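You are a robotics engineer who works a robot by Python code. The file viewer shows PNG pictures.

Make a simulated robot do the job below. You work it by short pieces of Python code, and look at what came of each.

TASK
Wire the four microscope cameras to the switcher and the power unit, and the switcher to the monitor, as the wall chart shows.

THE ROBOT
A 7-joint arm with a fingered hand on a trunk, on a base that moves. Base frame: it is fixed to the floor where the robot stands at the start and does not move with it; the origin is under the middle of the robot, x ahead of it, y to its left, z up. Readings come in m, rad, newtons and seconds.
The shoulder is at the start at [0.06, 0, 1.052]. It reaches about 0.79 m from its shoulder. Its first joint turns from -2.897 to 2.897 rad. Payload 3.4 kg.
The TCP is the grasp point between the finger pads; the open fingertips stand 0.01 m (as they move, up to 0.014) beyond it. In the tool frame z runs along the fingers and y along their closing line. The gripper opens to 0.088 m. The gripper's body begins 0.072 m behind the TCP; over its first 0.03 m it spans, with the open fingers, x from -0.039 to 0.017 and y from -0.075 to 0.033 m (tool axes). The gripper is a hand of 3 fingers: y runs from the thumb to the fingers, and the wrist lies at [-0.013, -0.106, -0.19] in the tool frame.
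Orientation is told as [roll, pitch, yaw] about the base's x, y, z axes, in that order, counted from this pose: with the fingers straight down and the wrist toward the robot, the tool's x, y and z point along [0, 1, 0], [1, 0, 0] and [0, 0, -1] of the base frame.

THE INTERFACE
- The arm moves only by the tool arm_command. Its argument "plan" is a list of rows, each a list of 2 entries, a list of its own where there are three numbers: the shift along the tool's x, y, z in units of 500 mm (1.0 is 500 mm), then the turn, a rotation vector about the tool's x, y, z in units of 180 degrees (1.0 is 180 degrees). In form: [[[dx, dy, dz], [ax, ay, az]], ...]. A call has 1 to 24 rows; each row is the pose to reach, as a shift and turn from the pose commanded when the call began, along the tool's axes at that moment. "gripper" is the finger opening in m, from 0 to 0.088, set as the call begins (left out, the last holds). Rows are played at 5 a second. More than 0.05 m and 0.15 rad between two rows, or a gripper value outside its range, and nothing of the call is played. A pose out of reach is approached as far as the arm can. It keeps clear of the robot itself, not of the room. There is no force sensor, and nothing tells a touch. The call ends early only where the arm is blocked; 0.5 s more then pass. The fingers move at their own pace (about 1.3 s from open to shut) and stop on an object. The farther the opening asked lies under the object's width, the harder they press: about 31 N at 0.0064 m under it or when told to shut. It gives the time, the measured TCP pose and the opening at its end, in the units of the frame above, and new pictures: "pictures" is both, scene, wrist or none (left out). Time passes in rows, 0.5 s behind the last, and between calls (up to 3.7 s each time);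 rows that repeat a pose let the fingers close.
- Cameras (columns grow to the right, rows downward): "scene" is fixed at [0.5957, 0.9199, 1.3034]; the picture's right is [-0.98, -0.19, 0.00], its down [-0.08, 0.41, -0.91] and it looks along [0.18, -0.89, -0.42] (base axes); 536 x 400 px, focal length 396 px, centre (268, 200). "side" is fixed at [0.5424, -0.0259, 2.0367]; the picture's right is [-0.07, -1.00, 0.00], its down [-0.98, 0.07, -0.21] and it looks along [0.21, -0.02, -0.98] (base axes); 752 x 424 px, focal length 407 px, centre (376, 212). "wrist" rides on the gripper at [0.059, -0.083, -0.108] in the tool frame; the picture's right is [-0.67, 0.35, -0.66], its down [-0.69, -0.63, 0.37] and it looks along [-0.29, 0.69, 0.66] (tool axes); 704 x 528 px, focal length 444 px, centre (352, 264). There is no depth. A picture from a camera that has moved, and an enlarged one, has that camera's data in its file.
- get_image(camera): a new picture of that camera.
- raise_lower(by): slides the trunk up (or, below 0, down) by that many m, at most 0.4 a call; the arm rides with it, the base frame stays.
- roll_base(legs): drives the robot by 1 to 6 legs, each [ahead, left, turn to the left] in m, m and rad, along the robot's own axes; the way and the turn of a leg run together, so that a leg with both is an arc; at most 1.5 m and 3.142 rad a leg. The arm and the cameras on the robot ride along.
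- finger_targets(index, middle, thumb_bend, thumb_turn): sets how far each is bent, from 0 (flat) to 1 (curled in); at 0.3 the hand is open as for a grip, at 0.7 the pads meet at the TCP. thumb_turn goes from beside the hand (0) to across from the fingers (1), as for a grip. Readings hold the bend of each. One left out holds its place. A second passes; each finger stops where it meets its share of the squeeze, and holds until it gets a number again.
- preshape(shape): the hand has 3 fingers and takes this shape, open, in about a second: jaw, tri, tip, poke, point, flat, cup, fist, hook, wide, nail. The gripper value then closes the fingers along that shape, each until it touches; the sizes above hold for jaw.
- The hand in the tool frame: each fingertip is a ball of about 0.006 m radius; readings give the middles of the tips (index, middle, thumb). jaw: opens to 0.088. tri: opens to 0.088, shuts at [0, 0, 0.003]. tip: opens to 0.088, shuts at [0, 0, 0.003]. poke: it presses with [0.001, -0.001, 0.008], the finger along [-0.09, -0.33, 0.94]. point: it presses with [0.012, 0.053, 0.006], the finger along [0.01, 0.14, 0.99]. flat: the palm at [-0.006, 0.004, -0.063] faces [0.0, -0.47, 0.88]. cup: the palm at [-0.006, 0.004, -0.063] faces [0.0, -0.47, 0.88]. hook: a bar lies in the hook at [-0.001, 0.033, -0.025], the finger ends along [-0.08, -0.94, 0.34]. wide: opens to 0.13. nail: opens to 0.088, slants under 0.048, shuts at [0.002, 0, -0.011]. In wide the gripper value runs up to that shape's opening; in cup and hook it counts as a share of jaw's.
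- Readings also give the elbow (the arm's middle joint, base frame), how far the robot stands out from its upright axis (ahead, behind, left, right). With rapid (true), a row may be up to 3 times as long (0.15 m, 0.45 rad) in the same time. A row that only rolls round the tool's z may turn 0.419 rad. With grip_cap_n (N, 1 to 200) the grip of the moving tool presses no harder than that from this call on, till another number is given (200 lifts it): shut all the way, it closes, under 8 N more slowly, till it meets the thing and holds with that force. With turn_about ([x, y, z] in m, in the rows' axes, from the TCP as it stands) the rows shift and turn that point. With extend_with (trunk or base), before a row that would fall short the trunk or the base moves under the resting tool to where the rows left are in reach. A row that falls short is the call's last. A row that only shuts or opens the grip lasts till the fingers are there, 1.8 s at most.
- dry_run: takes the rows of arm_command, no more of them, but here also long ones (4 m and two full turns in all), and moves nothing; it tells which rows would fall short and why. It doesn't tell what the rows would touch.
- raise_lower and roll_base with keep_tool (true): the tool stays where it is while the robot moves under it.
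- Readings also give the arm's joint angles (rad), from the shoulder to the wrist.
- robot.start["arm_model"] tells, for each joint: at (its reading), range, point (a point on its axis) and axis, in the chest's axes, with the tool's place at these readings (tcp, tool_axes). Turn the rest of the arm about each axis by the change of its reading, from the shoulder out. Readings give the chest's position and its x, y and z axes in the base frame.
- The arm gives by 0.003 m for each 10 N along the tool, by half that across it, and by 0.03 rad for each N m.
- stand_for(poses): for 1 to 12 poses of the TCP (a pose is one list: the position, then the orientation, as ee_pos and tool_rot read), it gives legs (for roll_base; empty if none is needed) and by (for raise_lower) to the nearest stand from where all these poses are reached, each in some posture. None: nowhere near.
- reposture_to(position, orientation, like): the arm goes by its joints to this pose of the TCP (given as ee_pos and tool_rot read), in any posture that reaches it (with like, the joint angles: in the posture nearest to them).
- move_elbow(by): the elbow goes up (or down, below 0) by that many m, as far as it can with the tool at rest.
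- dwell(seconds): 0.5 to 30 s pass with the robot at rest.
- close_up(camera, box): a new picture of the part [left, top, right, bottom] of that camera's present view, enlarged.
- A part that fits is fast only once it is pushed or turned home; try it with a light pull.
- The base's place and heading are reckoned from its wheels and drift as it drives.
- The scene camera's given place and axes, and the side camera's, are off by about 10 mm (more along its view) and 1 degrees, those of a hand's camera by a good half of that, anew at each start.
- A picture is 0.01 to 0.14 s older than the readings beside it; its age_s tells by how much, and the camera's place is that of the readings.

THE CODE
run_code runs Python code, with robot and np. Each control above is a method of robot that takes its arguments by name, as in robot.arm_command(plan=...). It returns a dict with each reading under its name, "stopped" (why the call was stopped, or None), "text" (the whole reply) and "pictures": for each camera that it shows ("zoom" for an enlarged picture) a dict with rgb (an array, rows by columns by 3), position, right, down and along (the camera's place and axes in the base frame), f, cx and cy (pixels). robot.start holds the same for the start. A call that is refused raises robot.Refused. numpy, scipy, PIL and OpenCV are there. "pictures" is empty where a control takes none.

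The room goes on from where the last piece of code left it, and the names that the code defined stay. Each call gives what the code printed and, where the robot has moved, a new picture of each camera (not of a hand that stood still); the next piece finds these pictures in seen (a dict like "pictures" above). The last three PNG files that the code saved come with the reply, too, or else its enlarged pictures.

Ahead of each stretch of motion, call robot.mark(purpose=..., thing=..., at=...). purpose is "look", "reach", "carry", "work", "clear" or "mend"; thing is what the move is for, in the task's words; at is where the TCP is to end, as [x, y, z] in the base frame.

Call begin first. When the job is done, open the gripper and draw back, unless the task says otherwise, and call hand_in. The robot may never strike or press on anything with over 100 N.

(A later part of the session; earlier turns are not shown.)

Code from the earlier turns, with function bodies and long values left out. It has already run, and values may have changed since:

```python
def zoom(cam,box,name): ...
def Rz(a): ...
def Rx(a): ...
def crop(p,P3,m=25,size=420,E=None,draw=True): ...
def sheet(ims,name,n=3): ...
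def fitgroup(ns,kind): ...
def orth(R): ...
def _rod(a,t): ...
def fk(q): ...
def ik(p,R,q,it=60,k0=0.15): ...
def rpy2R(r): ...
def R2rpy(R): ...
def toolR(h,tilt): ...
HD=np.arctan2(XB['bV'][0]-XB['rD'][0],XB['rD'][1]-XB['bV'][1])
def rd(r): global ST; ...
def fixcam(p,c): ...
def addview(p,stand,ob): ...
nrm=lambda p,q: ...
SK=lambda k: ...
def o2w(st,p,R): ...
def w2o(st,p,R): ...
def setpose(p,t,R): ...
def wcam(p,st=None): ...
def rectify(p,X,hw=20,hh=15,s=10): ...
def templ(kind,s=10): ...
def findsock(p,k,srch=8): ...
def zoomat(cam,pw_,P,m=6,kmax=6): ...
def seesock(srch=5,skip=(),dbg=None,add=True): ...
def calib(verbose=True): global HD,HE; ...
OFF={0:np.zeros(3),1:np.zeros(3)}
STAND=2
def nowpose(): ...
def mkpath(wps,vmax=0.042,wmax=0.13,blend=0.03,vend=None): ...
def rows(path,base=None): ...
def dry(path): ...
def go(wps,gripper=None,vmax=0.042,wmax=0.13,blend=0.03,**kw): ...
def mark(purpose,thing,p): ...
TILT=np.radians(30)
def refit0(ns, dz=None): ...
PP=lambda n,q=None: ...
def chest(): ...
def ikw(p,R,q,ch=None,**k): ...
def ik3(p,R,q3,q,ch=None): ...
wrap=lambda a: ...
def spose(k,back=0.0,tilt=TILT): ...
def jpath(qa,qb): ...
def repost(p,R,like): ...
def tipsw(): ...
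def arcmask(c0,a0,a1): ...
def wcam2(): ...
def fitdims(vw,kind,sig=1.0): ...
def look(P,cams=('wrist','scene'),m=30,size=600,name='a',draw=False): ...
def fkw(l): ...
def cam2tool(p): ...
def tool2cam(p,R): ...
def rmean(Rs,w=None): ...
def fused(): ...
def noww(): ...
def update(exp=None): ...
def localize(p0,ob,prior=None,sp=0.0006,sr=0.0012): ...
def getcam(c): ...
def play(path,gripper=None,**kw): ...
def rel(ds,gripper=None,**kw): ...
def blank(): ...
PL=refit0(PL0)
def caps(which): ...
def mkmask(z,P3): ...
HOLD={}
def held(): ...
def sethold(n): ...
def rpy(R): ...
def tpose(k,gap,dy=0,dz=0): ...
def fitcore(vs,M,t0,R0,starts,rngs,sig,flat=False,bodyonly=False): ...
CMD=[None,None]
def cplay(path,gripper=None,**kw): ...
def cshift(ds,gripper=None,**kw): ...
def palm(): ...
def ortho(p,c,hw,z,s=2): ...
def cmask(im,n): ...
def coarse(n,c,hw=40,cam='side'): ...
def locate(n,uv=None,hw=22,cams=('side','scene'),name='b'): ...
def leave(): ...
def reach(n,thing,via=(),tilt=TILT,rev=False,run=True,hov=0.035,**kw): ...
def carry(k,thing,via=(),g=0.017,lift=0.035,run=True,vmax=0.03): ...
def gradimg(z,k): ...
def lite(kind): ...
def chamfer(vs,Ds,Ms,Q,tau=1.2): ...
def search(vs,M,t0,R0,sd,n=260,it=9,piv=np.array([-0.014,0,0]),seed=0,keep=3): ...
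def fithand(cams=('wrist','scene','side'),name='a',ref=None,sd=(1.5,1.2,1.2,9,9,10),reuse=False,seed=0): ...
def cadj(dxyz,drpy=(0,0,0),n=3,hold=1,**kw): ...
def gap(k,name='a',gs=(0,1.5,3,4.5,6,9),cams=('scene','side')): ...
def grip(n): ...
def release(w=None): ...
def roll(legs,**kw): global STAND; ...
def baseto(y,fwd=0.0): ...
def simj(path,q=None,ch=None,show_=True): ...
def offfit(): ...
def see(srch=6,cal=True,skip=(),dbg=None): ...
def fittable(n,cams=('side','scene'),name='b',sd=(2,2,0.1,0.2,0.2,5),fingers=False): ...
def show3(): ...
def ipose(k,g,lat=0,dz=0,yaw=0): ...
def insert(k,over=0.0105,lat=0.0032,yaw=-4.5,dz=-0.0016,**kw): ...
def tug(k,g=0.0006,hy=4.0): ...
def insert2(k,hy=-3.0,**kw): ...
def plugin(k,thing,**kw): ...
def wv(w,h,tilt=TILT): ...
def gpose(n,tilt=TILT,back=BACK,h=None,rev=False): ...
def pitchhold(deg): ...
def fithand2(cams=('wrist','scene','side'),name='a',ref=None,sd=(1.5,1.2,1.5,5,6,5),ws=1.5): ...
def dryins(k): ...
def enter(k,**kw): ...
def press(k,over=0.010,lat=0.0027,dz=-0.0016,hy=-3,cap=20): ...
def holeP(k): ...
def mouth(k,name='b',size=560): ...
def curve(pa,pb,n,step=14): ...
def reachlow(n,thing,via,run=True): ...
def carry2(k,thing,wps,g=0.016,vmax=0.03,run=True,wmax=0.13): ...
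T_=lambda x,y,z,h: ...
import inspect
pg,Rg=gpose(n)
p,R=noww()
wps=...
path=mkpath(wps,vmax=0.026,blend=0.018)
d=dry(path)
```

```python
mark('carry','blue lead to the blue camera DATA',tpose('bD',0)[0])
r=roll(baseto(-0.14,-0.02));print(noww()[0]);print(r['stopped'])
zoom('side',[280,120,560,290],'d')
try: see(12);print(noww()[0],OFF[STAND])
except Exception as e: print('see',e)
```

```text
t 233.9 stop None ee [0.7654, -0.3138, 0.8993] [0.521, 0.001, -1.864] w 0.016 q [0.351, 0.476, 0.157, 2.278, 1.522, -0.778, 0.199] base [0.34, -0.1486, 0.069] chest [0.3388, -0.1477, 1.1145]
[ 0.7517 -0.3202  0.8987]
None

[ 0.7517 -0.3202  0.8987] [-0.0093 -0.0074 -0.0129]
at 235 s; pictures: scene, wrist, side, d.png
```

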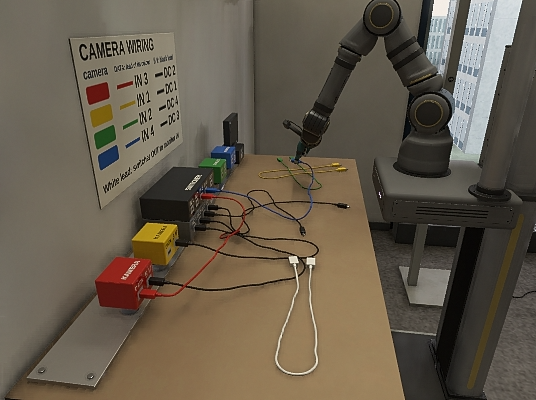

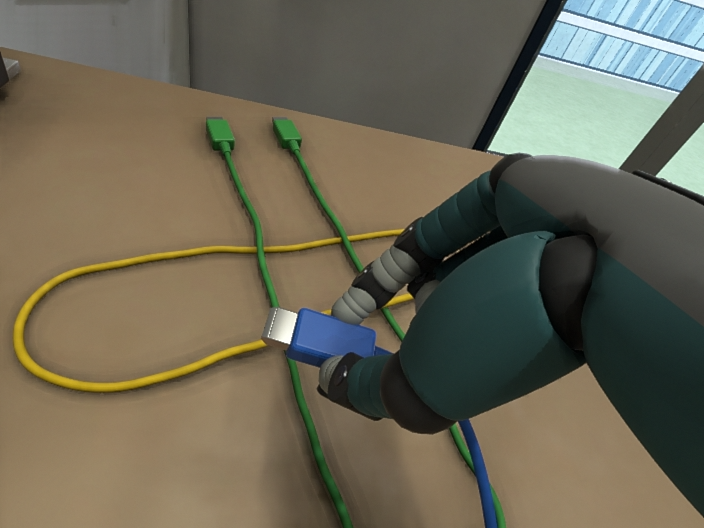

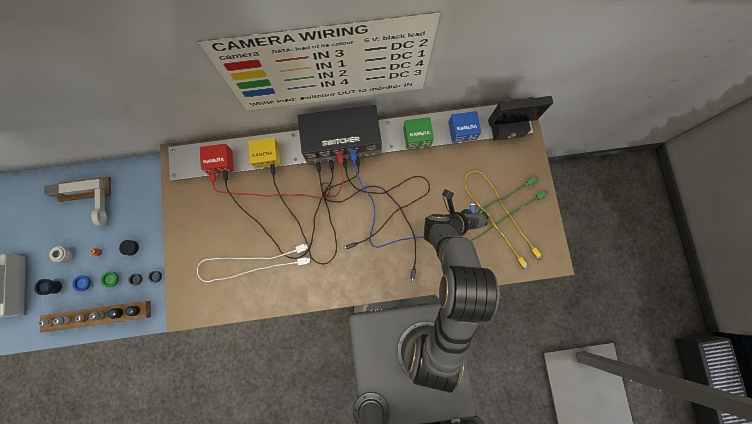

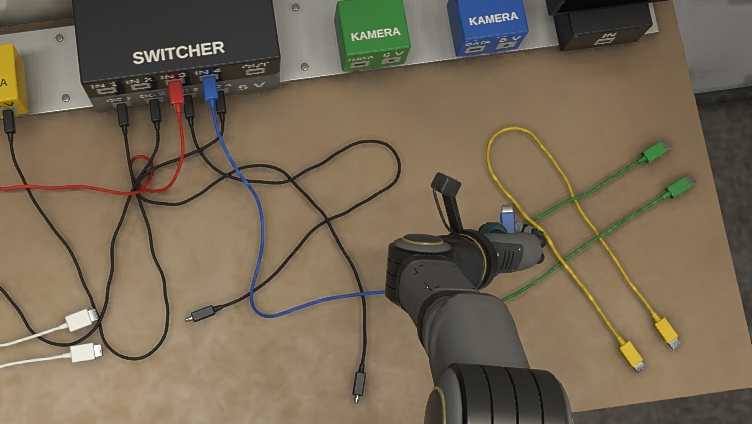

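```python
pt,Rt=tpose('bD',0.040);print(pt,rpy(Rt))
path=mkpath([(pt+Rz(HD)@[-0.05,0.004,0.008],Rt),(pt,Rt)],vmax=0.03,blend=0.02);simj(path);d=dry(path);print(len(path),d[:100])
if d.startswith('every'):
    play(path);see(12);print(noww()[0],OFF[STAND]);see();fithand2(ref='bD',sd=(1.5,1.5,1.5,7,12,10))
```

```text
[ 0.917  -0.3105  0.8875] [-174.4  -26.1  -18.2]
sim q end [ 0.37  0.87  0.27  1.52  1.87 -0.82 -0.41] q5 1.55 1.87 q6 -0.82 -0.75 min|q6| 0.75 q7 -0.41 0.16 q4 1.52 2.24
8 every row is in reach
fingertips at the last pose, as now bent (base frame): [[0.93, -0.314, 0.885],
t 240.9 stop None ee [0.9307, -0.3038, 0.8882] [0.46, 0.087, -1.775] w 0.0133 q [0.37, 0.871, 0.258, 1.518, 1.874, -0.822, -0.414] base [0.34, -0.1485, 0.069] chest [0.3392, -0.1473, 1.1145]
reading-expected mm [ 0.2 -1.2  0.1] mrad [-1.5 -2.  -3.4]
bD(3.4,2.5|0.93,1.21)
OFF [ -8.9  -5.5 -12.7] chi2 0/2
loc d [-0.5   0.7  -0.52  0.02  0.15  0.18] chi2 1.6/2
[ 0.9171 -0.3083  0.8871] [-0.0089 -0.0055 -0.0127]
bD(0.0,-0.1|0.95,1.15)
OFF [ -8.9  -5.4 -12.7] chi2 0/4
loc d [ 0.01 -0.    0.   -0.   -0.   -0.  ] chi2 0.0/2
scores [(669, [0.0, -16.0, -12.0]), (626, [1.0, -16.0, -12.0])]
fit dx [  2.05  -1.1    0.56  -0.94 -17.56 -11.1 ] sd [0.03 0.14 0.22 0.8  0.7  0.45] med [('wrist', 193, 0.03)]
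scores [1098, 1098, 1097] hand shift [-0.12  0.69  0.72] med [('wrist', 191, 0.05), ('scene', 66, 0.13), ('side', 38, 0.12)]
in hand [14.8 -0.3 10. ] plug rpy [  5.5 -16.3 -11.6]
front rel socket (in,left,up) mm [-38.64  -0.69   5.06] tip [-29.9   -2.48   7.67]
at 241 s; pictures: scene, wrist, side, a.png
```

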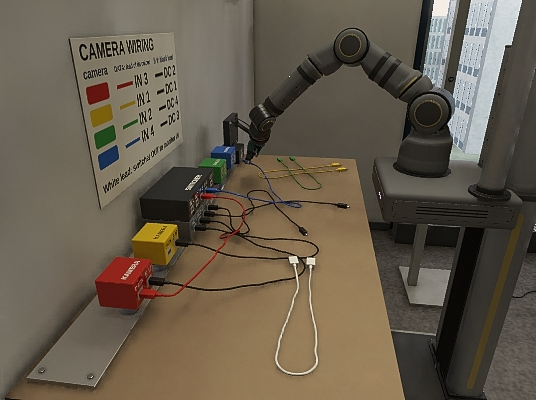

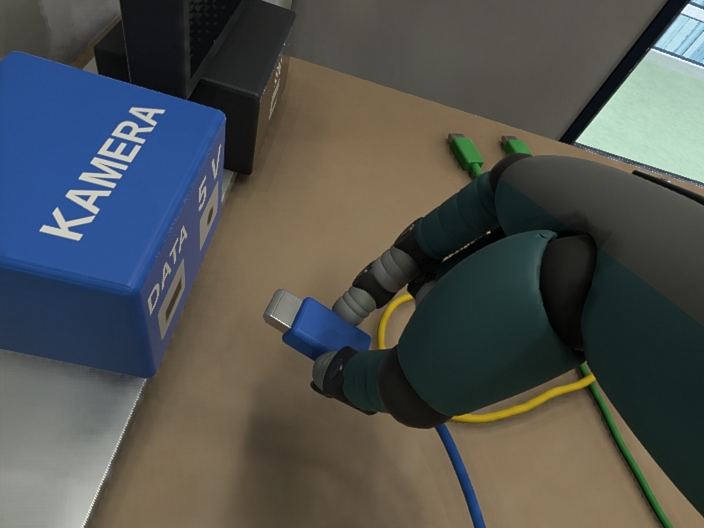

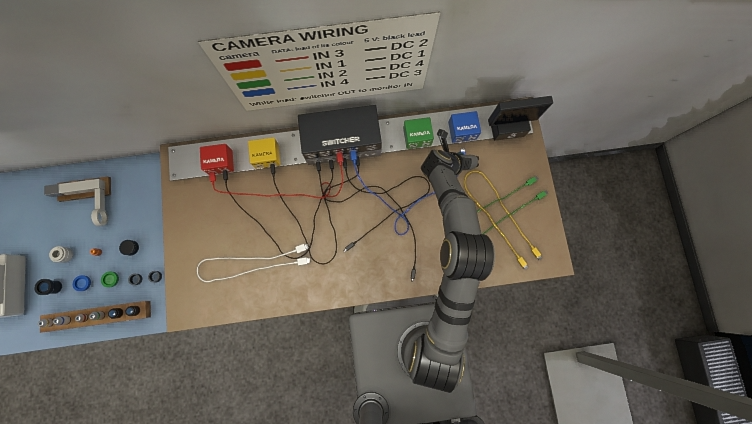

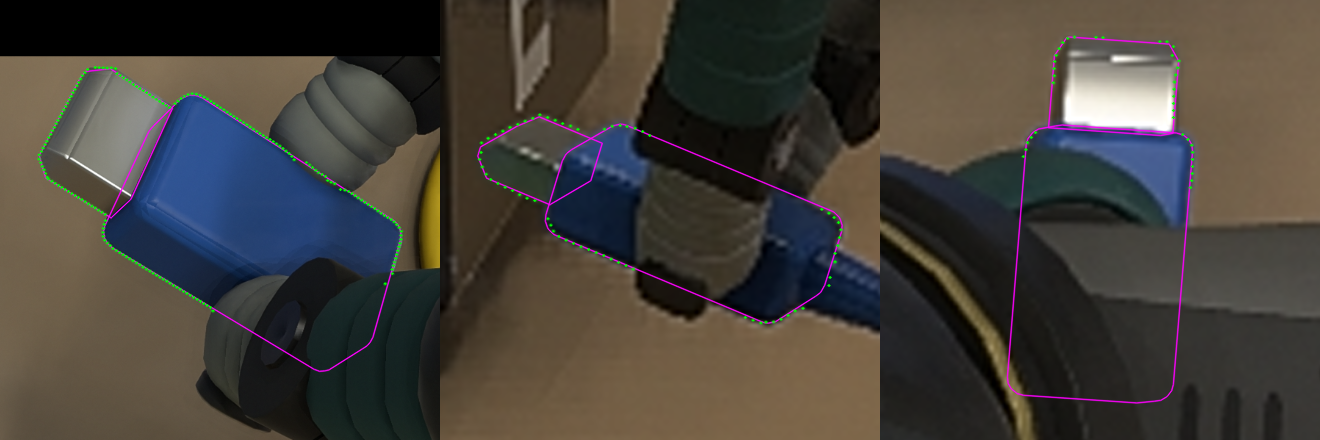

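```python
pt,Rt=tpose('bD',0.016);print(pt,rpy(Rt));print(dryins('bD'))
path=mkpath([(pt,Rt)],vmax=0.008,wmax=0.08);simj(path);d=dry(path);print(len(path),d[:100])
if d.startswith('every'):
    play(path);see();fithand2(ref='bD',sd=(1.5,1.5,1.5,7,12,8))
```

```text
[ 0.9406 -0.3083  0.8875] [178.1 -10.4  -5.1]
every row is in reach
fingertips at the last pose, as now bent (base frame): [[0.981, -0.309, 0.883], [0.964, -0.293, 0.933], [0.977, -0.286, 0.883]]
sim q end [ 0.35  1.04  0.33  1.18  1.97 -1.05 -0.95] q5 1.88 1.97 q6 -1.05 -0.84 min|q6| 0.84 q7 -0.95 -0.45 q4 1.18 1.51
7 every row is in reach
fingertips at the last pose, as now bent (base frame): [[0.955, -0.314, 0.885]
t 243.2 stop None ee [0.9548, -0.3028, 0.889] [0.181, -0.029, -1.587] w 0.0149 q [0.356, 1.049, 0.332, 1.168, 1.97, -1.051, -0.96] base [0.34, -0.1485, 0.069] chest [0.3393, -0.1473, 1.1145]
reading-expected mm [ 1.2 -1.4  0.7] mrad [3.3 1.4 4.7]

scores [(722, [-2.0, -2.0, 10.0]), (721, [-2.0, -2.0, 10.0])]
fit dx [-1.32  1.11  0.78 -2.43 -2.13 10.03] sd [0.12 0.3  0.41 1.41 0.41 0.2 ] med [('wrist', 190, 0.02)]
scores [998, 997, 997] hand shift [ 0.49  0.26 -0.94] med [('wrist', 185, 0.01), ('scene', 72, 0.19)]
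in hand [13.2 -3.6  8.5] plug rpy [-2.1 -1.6 10. ]
front rel socket (in,left,up) mm [-16.58   3.21   0.44] tip [-7.42  4.82  0.7 ]
at 244 s; pictures: scene, wrist, side, a.png
```

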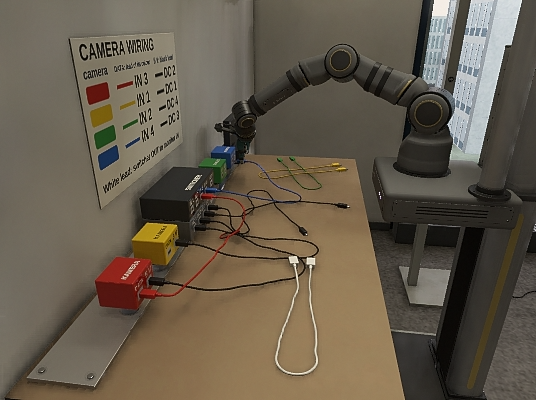

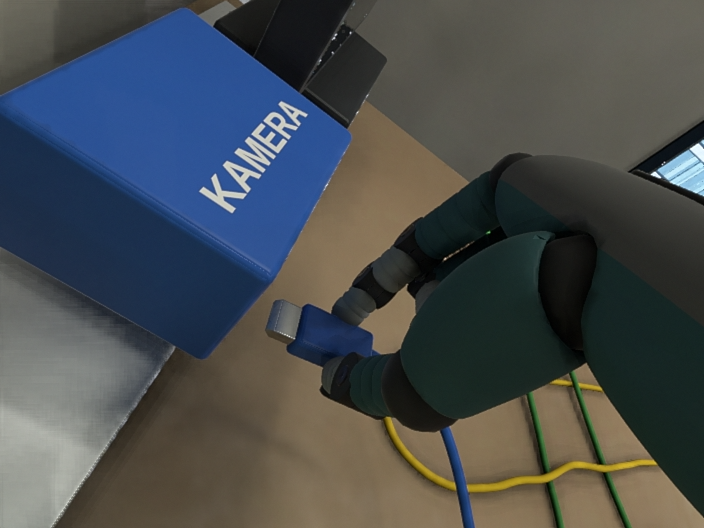

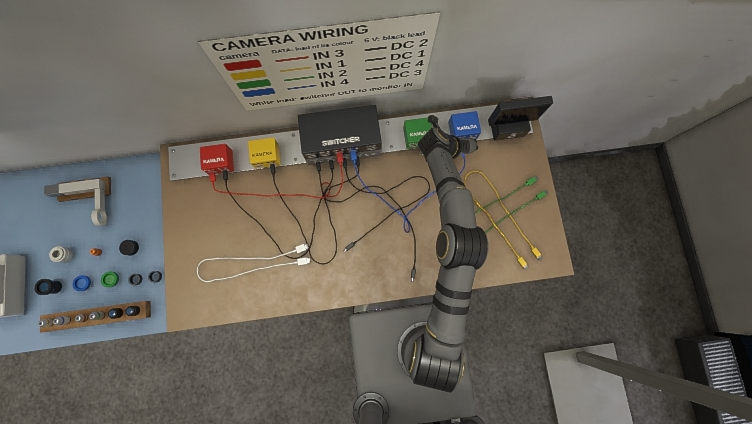

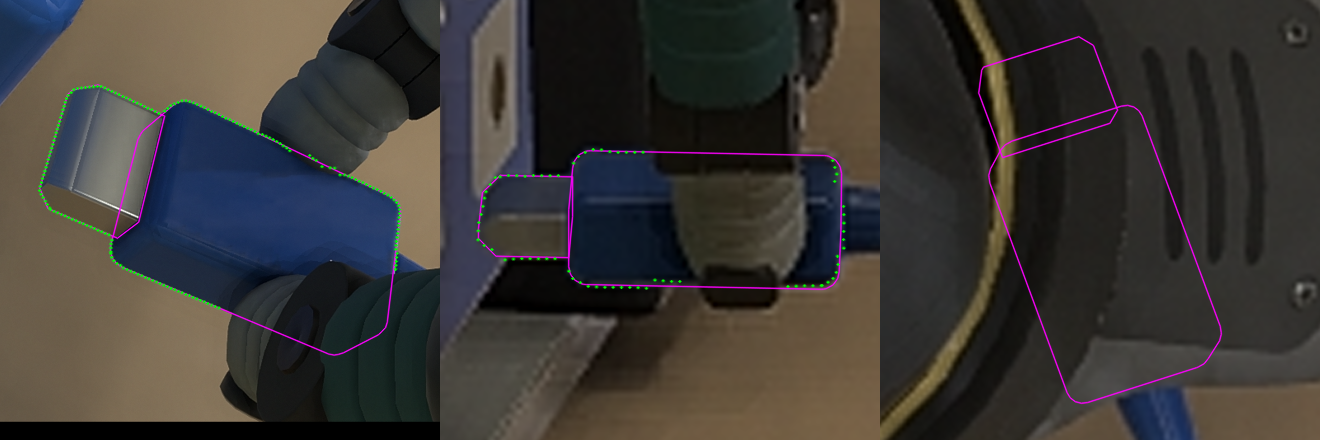

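```python
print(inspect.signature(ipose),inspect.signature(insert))
pt,Rt=tpose('bD',0.0135);print(pt,rpy(Rt))
path=mkpath([(pt,Rt)],vmax=0.004,wmax=0.07);print(len(path))
play(path);see();fithand2(ref='bD',sd=(1.5,1.5,1.5,5,6,8));mouth('bD')
```

```text
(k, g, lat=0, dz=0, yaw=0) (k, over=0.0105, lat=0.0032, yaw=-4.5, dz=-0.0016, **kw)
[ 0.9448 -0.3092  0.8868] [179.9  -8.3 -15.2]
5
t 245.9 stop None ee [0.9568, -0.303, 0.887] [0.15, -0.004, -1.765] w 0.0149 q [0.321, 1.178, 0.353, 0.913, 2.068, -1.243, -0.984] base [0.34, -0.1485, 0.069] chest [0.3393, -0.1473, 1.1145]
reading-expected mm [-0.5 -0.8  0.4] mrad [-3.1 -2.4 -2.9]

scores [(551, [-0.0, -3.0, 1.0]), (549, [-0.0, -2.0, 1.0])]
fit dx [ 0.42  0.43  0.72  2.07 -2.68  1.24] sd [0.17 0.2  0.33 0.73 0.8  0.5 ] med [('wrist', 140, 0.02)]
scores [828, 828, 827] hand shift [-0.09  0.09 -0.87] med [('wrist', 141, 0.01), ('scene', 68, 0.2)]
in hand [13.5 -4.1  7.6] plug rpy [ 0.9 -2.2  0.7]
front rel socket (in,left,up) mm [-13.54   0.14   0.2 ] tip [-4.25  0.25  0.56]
at 246 s; pictures: scene, wrist, side, a.png, b.png
```

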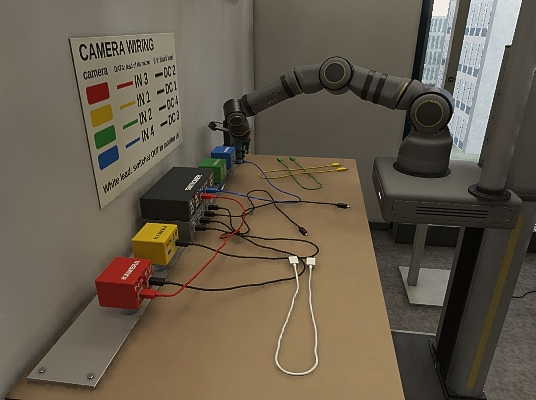

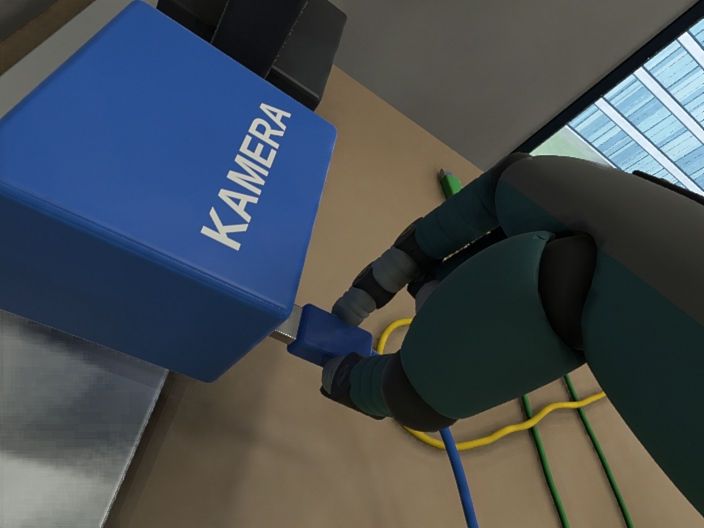

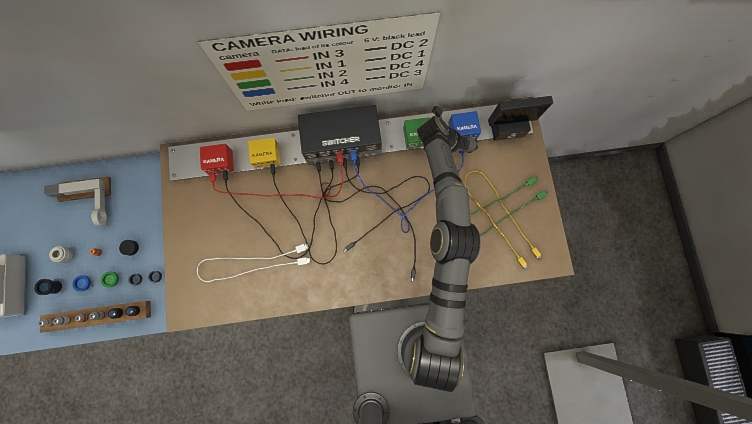

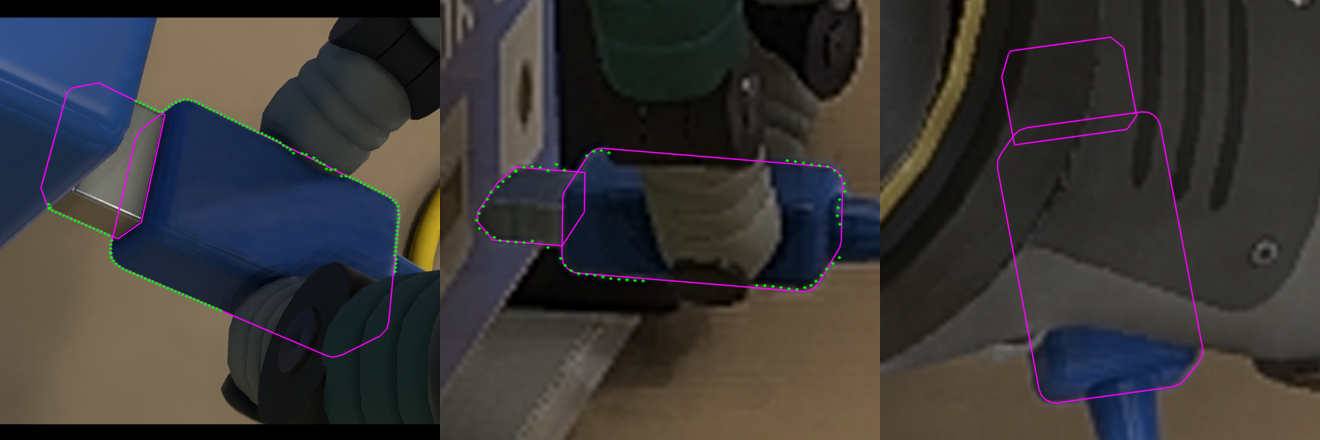

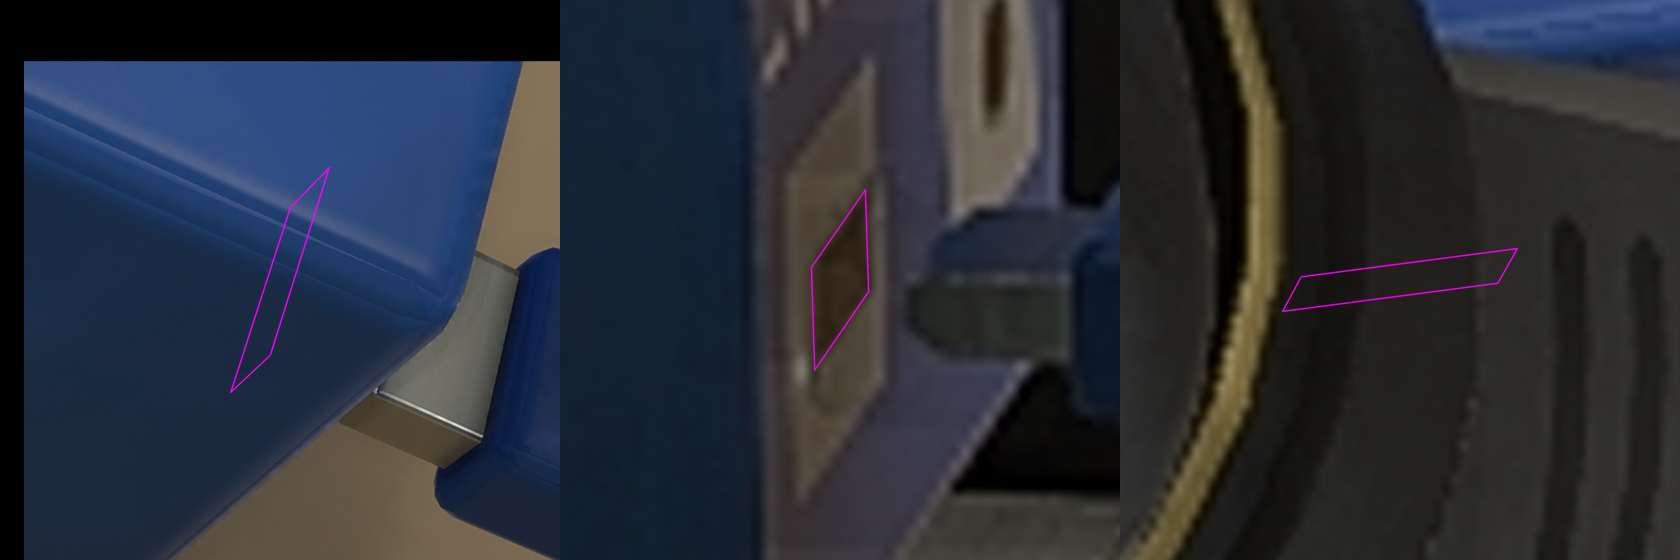

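```python
print(dry([ipose('bD',0.01),ipose('bD',0.0,0.001,-0.001,4),ipose('bD',-0.0105,0.002,-0.002,7)]))
plugin('bD','blue lead into the blue camera DATA',dz=-0.002,yaw=7,lat=0.002)
```

```text
every row is in reach
fingertips at the last pose, as now bent (base frame): [[0.981, -0.311, 0.884], [0.969, -0.294, 0.935], [0.976, -0.288, 0.884]]
t 249.1 stop None ee [0.977, -0.303, 0.888] [0.111, -0.036, -1.663] w 0.0118 q [0.274, 1.3, 0.358, 0.684, 2.042, -1.281, -1.164] base [0.34, -0.1485, 0.069] chest [0.3381, -0.1482, 1.1157]
reading-cmd mm [-3.7 -4.2  3.1] mrad [ -6.6   5.5 -10.1] tips [0.0011, 0.0129, 0.0026] [-0.0112, -0.005, -0.0012]
GAP bD 5.86 [ 0.1 -0. ] rpy [6.5 2.2 1.1] alts [(172, np.float64(5.9)), (158, np.float64(5.4)), (151, np.float64(8.0)), (140, np.float64(0.0)), (134, np.float64(2.5)), (134, np.float64(4.9))] in hand [ 1.1 -2.3  7. ] was [13.5 -4.1  7.6]
at 249 s; pictures: scene, wrist, side, a.png
```

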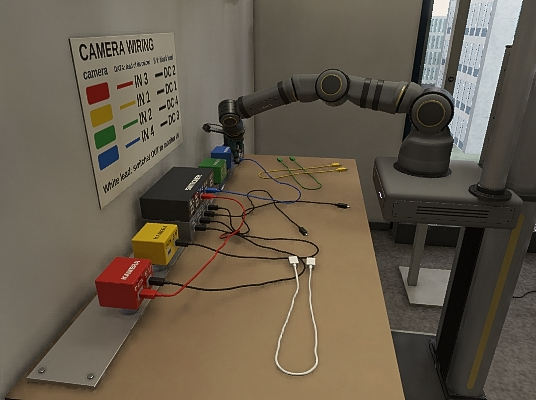

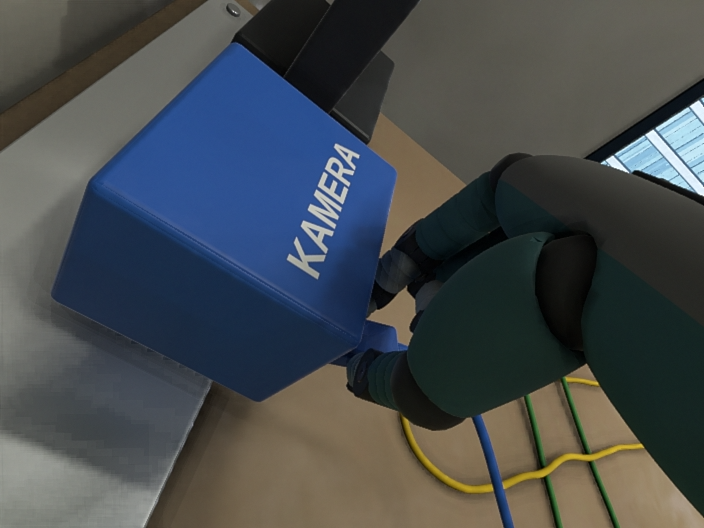

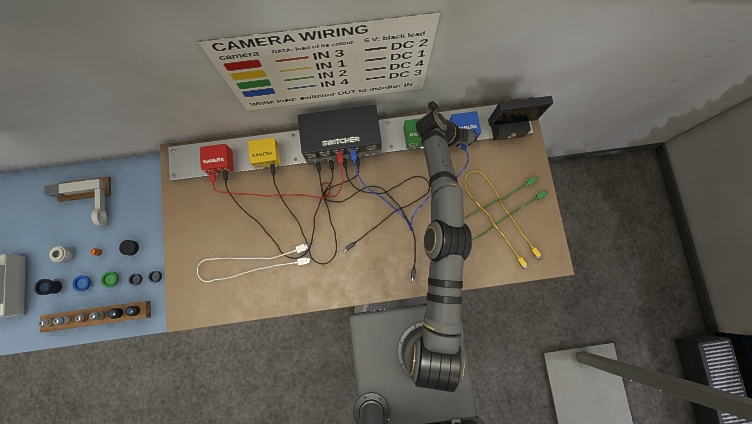

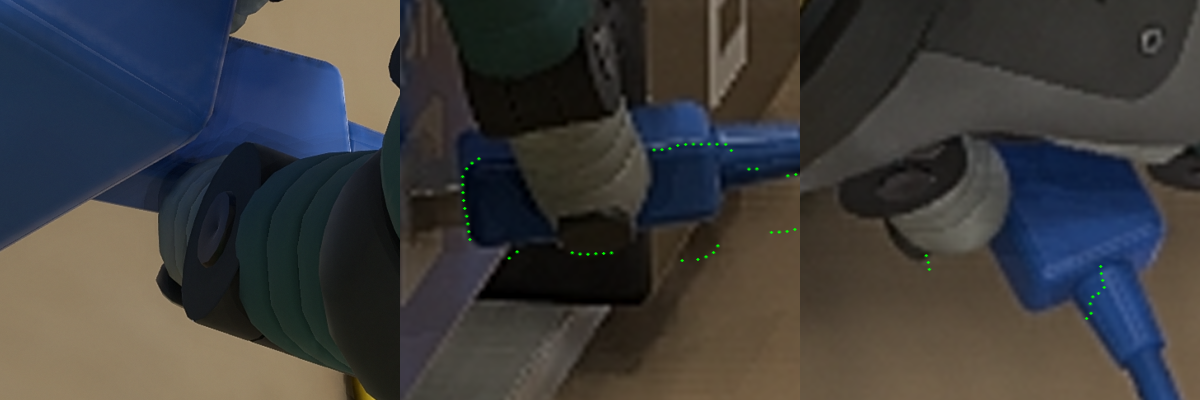

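```python
zoom('scene',[222,148,262,178],'b');zoom('side',[440,125,490,160],'c');zoom('wrist',[300,280,440,400],'d');print(ST['fingertips'])
```

```text
[[0.0011, 0.0129, 0.0026], [-0.0072, -0.0018, -0.0494], [-0.0112, -0.005, -0.0012]]
at 249 s; pictures: b.png, c.png, d.png
```

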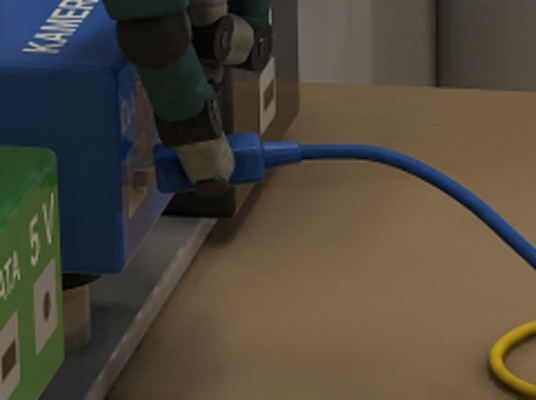

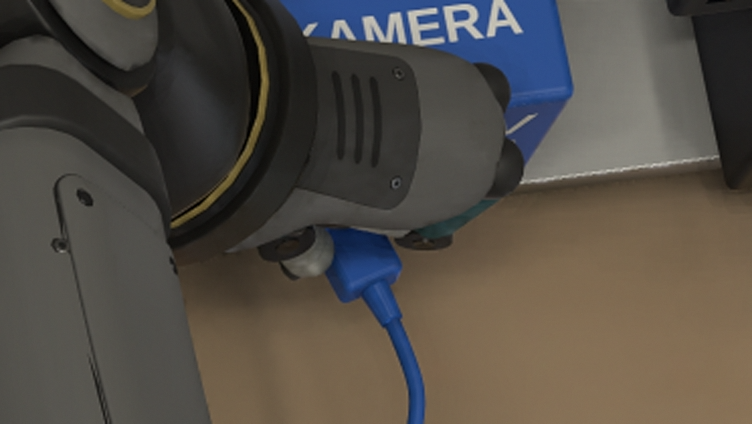

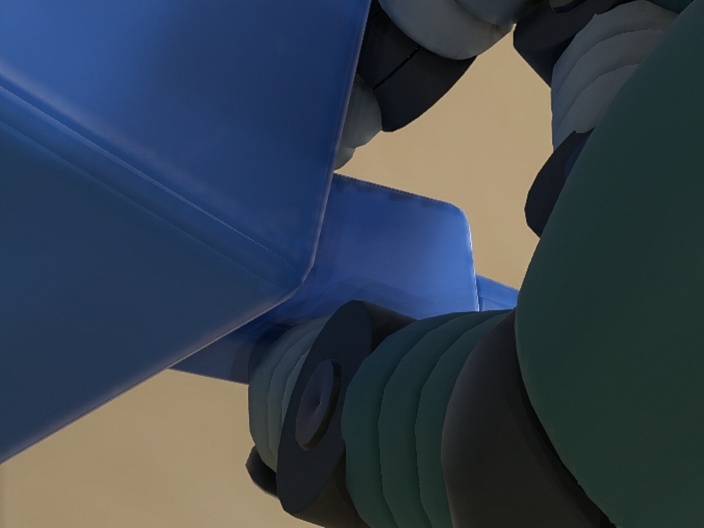

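```python
mark('mend','blue lead at the blue camera DATA',ipose('bD',0.008)[0])
cplay([ipose('bD',-0.004,0.002,-0.0015,4),ipose('bD',0.002,0.0015,-0.001,1),ipose('bD',0.0075,0.0005,0,0)]);update()
fithand2(ref='bD',sd=(2.5,2,2,8,10,12));zoom('scene',[222,148,262,178],'b');zoom('side',[440,125,490,160],'c')
```

```text
t 250.4 stop None ee [0.9639, -0.3027, 0.8887] [0.114, -0.03, -1.774] w 0.0143 q [0.286, 1.26, 0.36, 0.754, 2.066, -1.326, -1.052] base [0.3401, -0.1484, 0.069] chest [0.338, -0.1476, 1.1147]
reading-cmd mm [ 0.4 -0.6  1.7] mrad [ 0.2 -0.   1.8] tips [0.0048, 0.0092, 0.0019] [-0.0067, -0.0094, 0.0001]
scores [(265, [1.0, -4.0, -13.0]), (167, [-3.0, -8.0, -9.0])]
fit dx [ -3.68  -0.05   0.46  -0.23  -4.89 -11.94] sd [0.53 0.53 0.7  1.89 1.54 1.85] med [('wrist', 88, 0.03)]
scores [678, 675, 669] hand shift [-0.78  1.25 -1.21] med [('wrist', 94, 0.02), ('scene', 65, 0.12), ('side', 24, 0.14)]
in hand [11.2  0.4  6.4] plug rpy [ -0.6  -2.3 -14.2]
front rel socket (in,left,up) mm [-11.37  -2.34   1.6 ] tip [-2.36 -4.62  1.97]
at 251 s; pictures: scene, wrist, side, a.png, b.png, c.png
```

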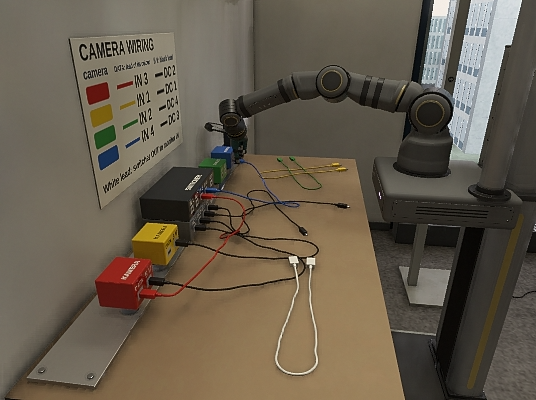

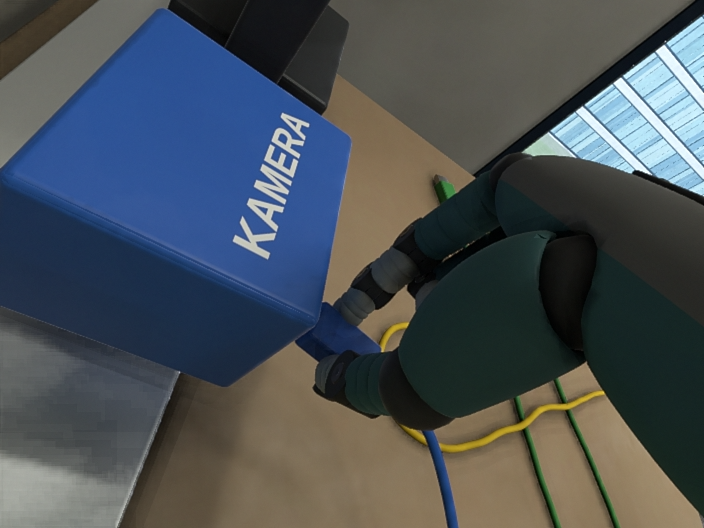

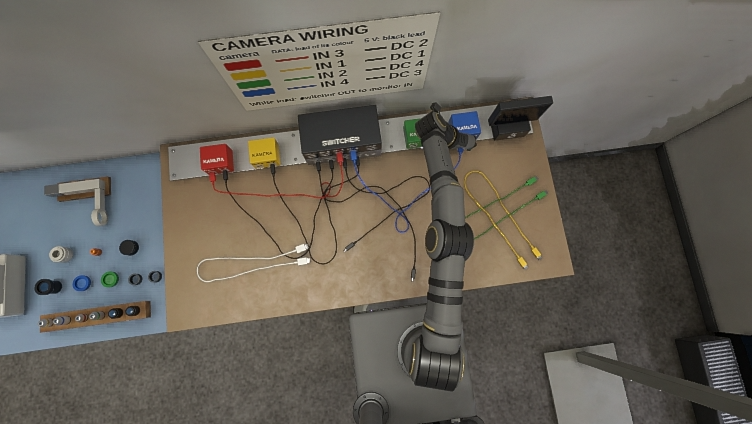

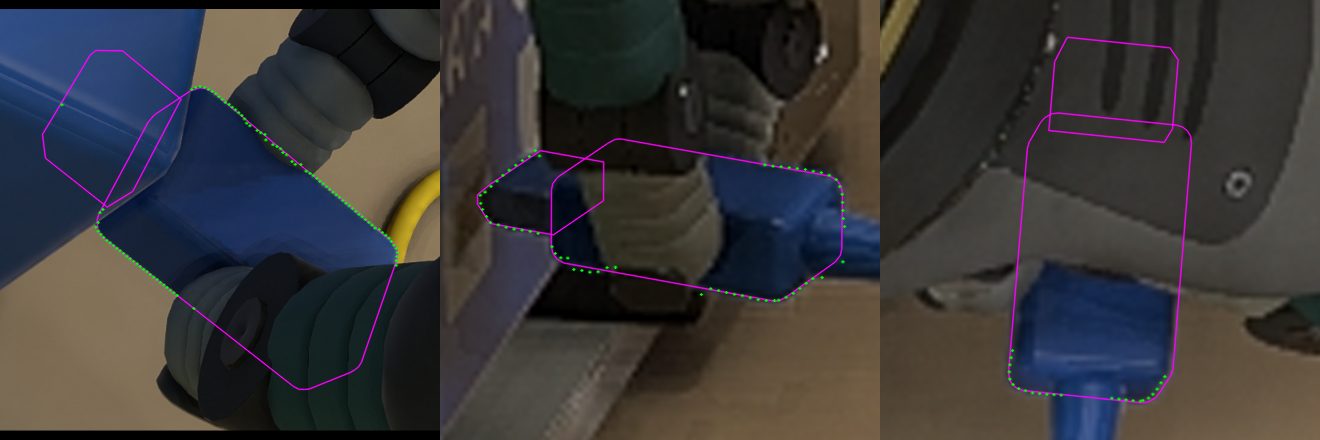

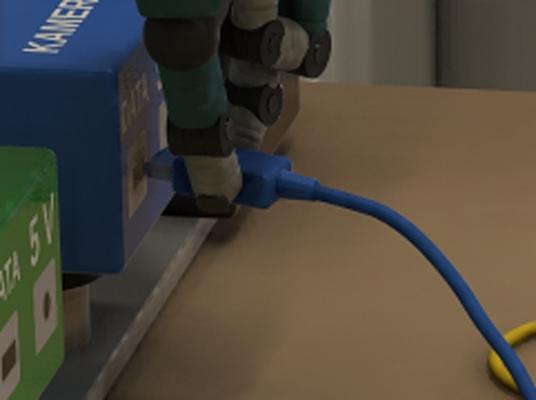

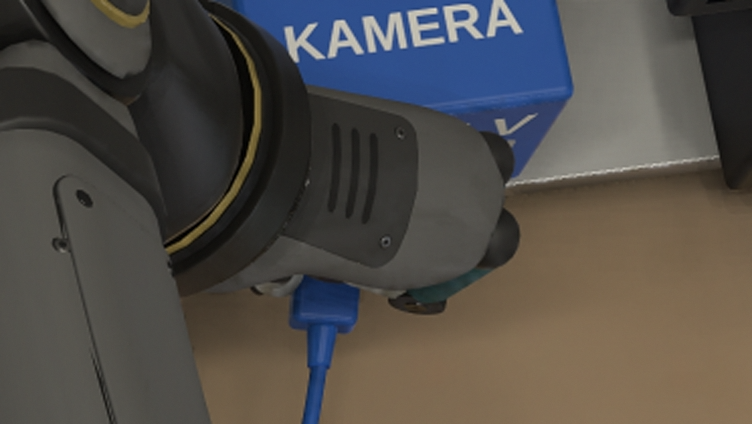

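```python
pt,Rt=tpose('bD',0.0128);print(pt,rpy(Rt))
path=mkpath([(pt,Rt)],vmax=0.004,wmax=0.07);print(len(path))
play(path);see();fithand2(ref='bD',sd=(1.5,1.5,1.5,5,6,9));mouth('bD')
```

```text
[ 0.9485 -0.3084  0.8859] [178.9  -4.3  -1.5]
6
t 252.7 stop None ee [0.9611, -0.3028, 0.8871] [0.074, -0.017, -1.527] w 0.0142 q [0.356, 1.143, 0.379, 0.988, 2.004, -1.147, -1.175] base [0.34, -0.1485, 0.069] chest [0.3379, -0.1477, 1.1147]
reading-expected mm [ 0.1 -1.4  0.7] mrad [ 1.8  1.  -3.6]

scores [(605, [-3.0, 0.0, 11.0]), (599, [-3.0, 0.0, 11.0])]
fit dx [-1.61 -0.28  0.25 -2.3   0.2  10.94] sd [0.18 0.33 0.44 1.47 0.42 0.27] med [('wrist', 154, 0.02)]
scores [948, 948, 943] hand shift [ 0.35  0.32 -0.48] med [('wrist', 152, 0.01), ('scene', 67, 0.18), ('side', 19, 0.13)]
in hand [ 9.3 -1.9  6.1] plug rpy [-1.7  0.7 10.6]
front rel socket (in,left,up) mm [-14.27   2.03  -0.14] tip [-5.13  3.74 -0.24]
at 258 s; pictures: scene, wrist, side, a.png, b.png
```

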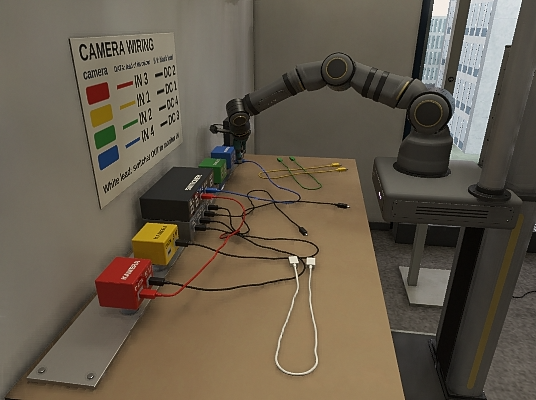

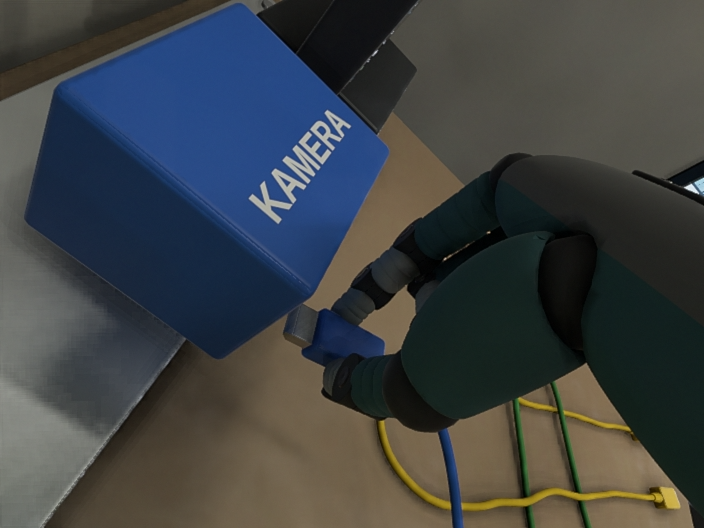

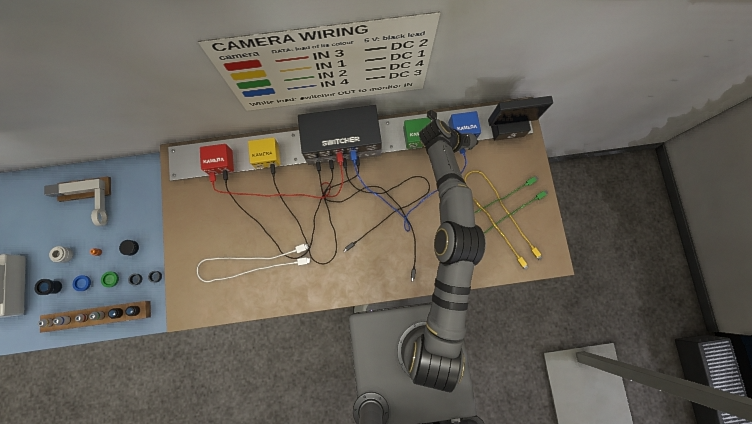

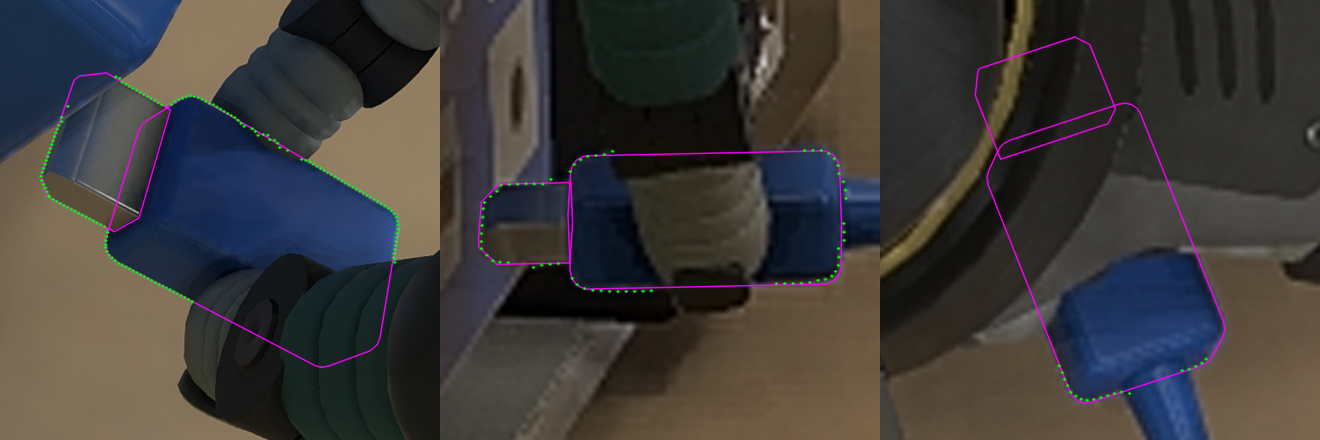

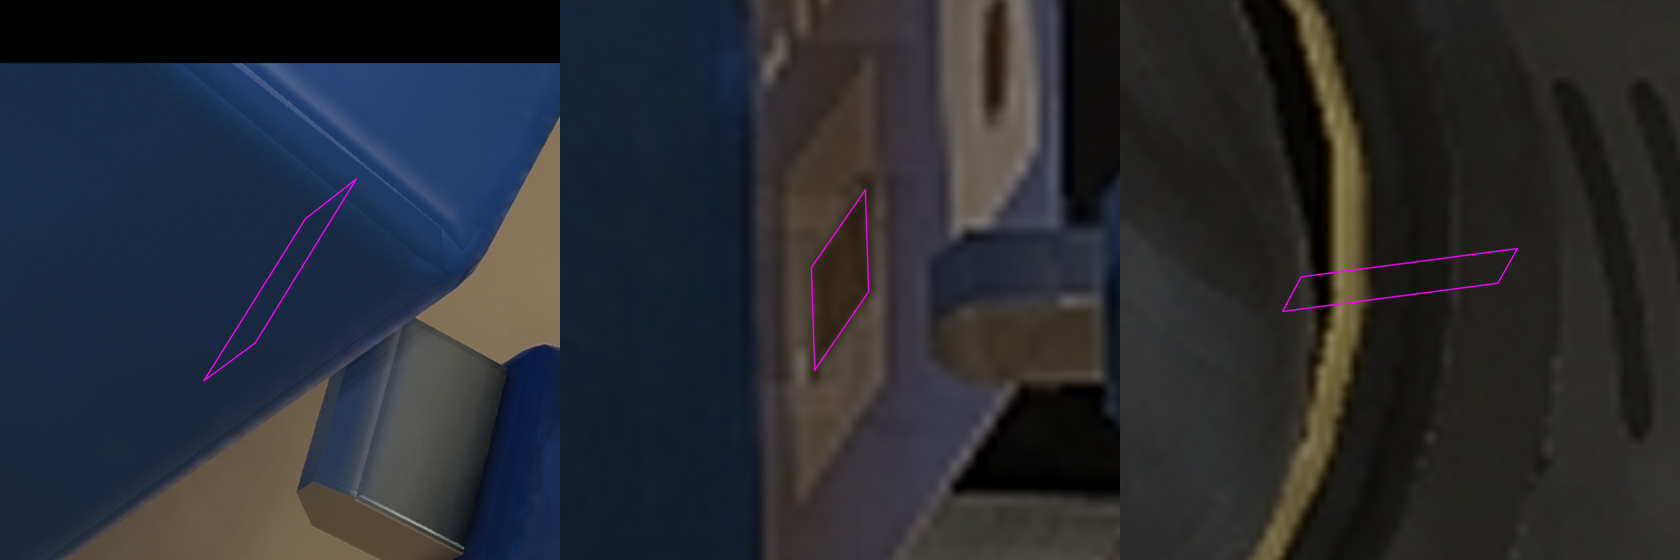

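```python
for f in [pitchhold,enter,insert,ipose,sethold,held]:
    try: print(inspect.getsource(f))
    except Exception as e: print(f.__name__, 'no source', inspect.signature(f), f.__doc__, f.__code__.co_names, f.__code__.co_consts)
print(HOLD['t'],rpy(HOLD['R']));print(ST['text'][:1500])
```

```text
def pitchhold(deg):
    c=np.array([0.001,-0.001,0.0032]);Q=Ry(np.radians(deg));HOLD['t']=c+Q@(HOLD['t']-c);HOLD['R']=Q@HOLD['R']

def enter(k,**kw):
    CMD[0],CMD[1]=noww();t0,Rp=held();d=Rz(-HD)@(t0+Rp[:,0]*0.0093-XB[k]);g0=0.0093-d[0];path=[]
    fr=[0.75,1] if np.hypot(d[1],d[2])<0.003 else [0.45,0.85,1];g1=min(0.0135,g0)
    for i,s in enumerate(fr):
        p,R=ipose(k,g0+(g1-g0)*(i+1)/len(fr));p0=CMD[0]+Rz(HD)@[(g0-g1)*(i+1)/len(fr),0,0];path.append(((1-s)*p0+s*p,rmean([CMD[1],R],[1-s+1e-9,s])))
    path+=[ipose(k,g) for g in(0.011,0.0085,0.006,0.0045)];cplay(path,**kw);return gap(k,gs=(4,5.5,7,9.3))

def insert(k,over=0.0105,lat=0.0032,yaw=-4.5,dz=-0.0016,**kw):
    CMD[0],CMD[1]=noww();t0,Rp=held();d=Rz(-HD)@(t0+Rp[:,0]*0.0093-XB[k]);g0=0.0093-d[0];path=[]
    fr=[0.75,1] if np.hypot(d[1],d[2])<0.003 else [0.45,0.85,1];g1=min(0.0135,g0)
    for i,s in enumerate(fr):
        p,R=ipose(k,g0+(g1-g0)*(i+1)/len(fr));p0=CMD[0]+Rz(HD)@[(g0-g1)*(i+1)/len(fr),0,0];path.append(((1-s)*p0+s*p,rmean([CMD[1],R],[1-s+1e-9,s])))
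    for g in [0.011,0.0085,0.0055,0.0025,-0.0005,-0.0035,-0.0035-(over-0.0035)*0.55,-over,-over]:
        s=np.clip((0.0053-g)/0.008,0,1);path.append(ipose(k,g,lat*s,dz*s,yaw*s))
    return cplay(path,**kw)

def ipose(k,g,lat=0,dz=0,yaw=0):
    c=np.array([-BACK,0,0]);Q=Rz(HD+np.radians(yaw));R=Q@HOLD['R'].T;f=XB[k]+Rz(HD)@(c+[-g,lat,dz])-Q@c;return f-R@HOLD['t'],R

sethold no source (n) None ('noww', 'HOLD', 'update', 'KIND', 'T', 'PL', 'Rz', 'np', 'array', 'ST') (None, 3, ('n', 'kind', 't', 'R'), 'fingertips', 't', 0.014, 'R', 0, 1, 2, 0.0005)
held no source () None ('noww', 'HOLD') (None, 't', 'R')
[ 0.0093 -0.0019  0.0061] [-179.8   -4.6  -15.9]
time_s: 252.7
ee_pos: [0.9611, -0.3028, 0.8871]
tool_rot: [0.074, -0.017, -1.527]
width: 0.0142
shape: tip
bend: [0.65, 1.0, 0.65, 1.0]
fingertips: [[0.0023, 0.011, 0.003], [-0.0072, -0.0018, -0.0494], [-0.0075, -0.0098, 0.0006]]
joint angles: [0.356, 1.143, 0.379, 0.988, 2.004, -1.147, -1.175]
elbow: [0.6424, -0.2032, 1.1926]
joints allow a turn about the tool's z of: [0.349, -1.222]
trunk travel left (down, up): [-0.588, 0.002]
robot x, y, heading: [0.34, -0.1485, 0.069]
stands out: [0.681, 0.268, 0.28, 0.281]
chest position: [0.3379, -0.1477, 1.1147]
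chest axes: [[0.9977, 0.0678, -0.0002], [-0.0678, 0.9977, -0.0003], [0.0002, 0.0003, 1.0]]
at 258 s; pictures: none, as the robot has not moved
```

```python
mark('mend','blue lead into the blue camera DATA',tpose('bD',0.005)[0])
g=enter('bD');mouth('bD');zoom('side',[440,125,490,160],'c')
```

```text
t 260.5 stop None ee [0.97, -0.3036, 0.8864] [0.076, 0.012, -1.711] w 0.0132 q [0.295, 1.318, 0.396, 0.635, 2.079, -1.337, -1.196] base [0.34, -0.1485, 0.069] chest [0.3375, -0.148, 1.1147]
reading-cmd mm [-0.8 -2.4  1.2] mrad [-0.9  4.1  0.2] tips [0.0013, 0.0119, 0.0031] [-0.008, -0.0091, 0.0012]
GAP bD 7.68 [ 0.5 -0. ] rpy [-0.1  1.6  4.1] alts [(496, np.float64(7.7)), (404, np.float64(6.9)), (394, np.float64(6.8)), (345, np.float64(8.0)), (294, np.float64(8.0)), (259, np.float64(4.6))] in hand [ 6.5 -3.5  6.8] was [ 9.3 -1.9  6.1]
at 261 s; pictures: scene, wrist, side, a.png, b.png, c.png
```

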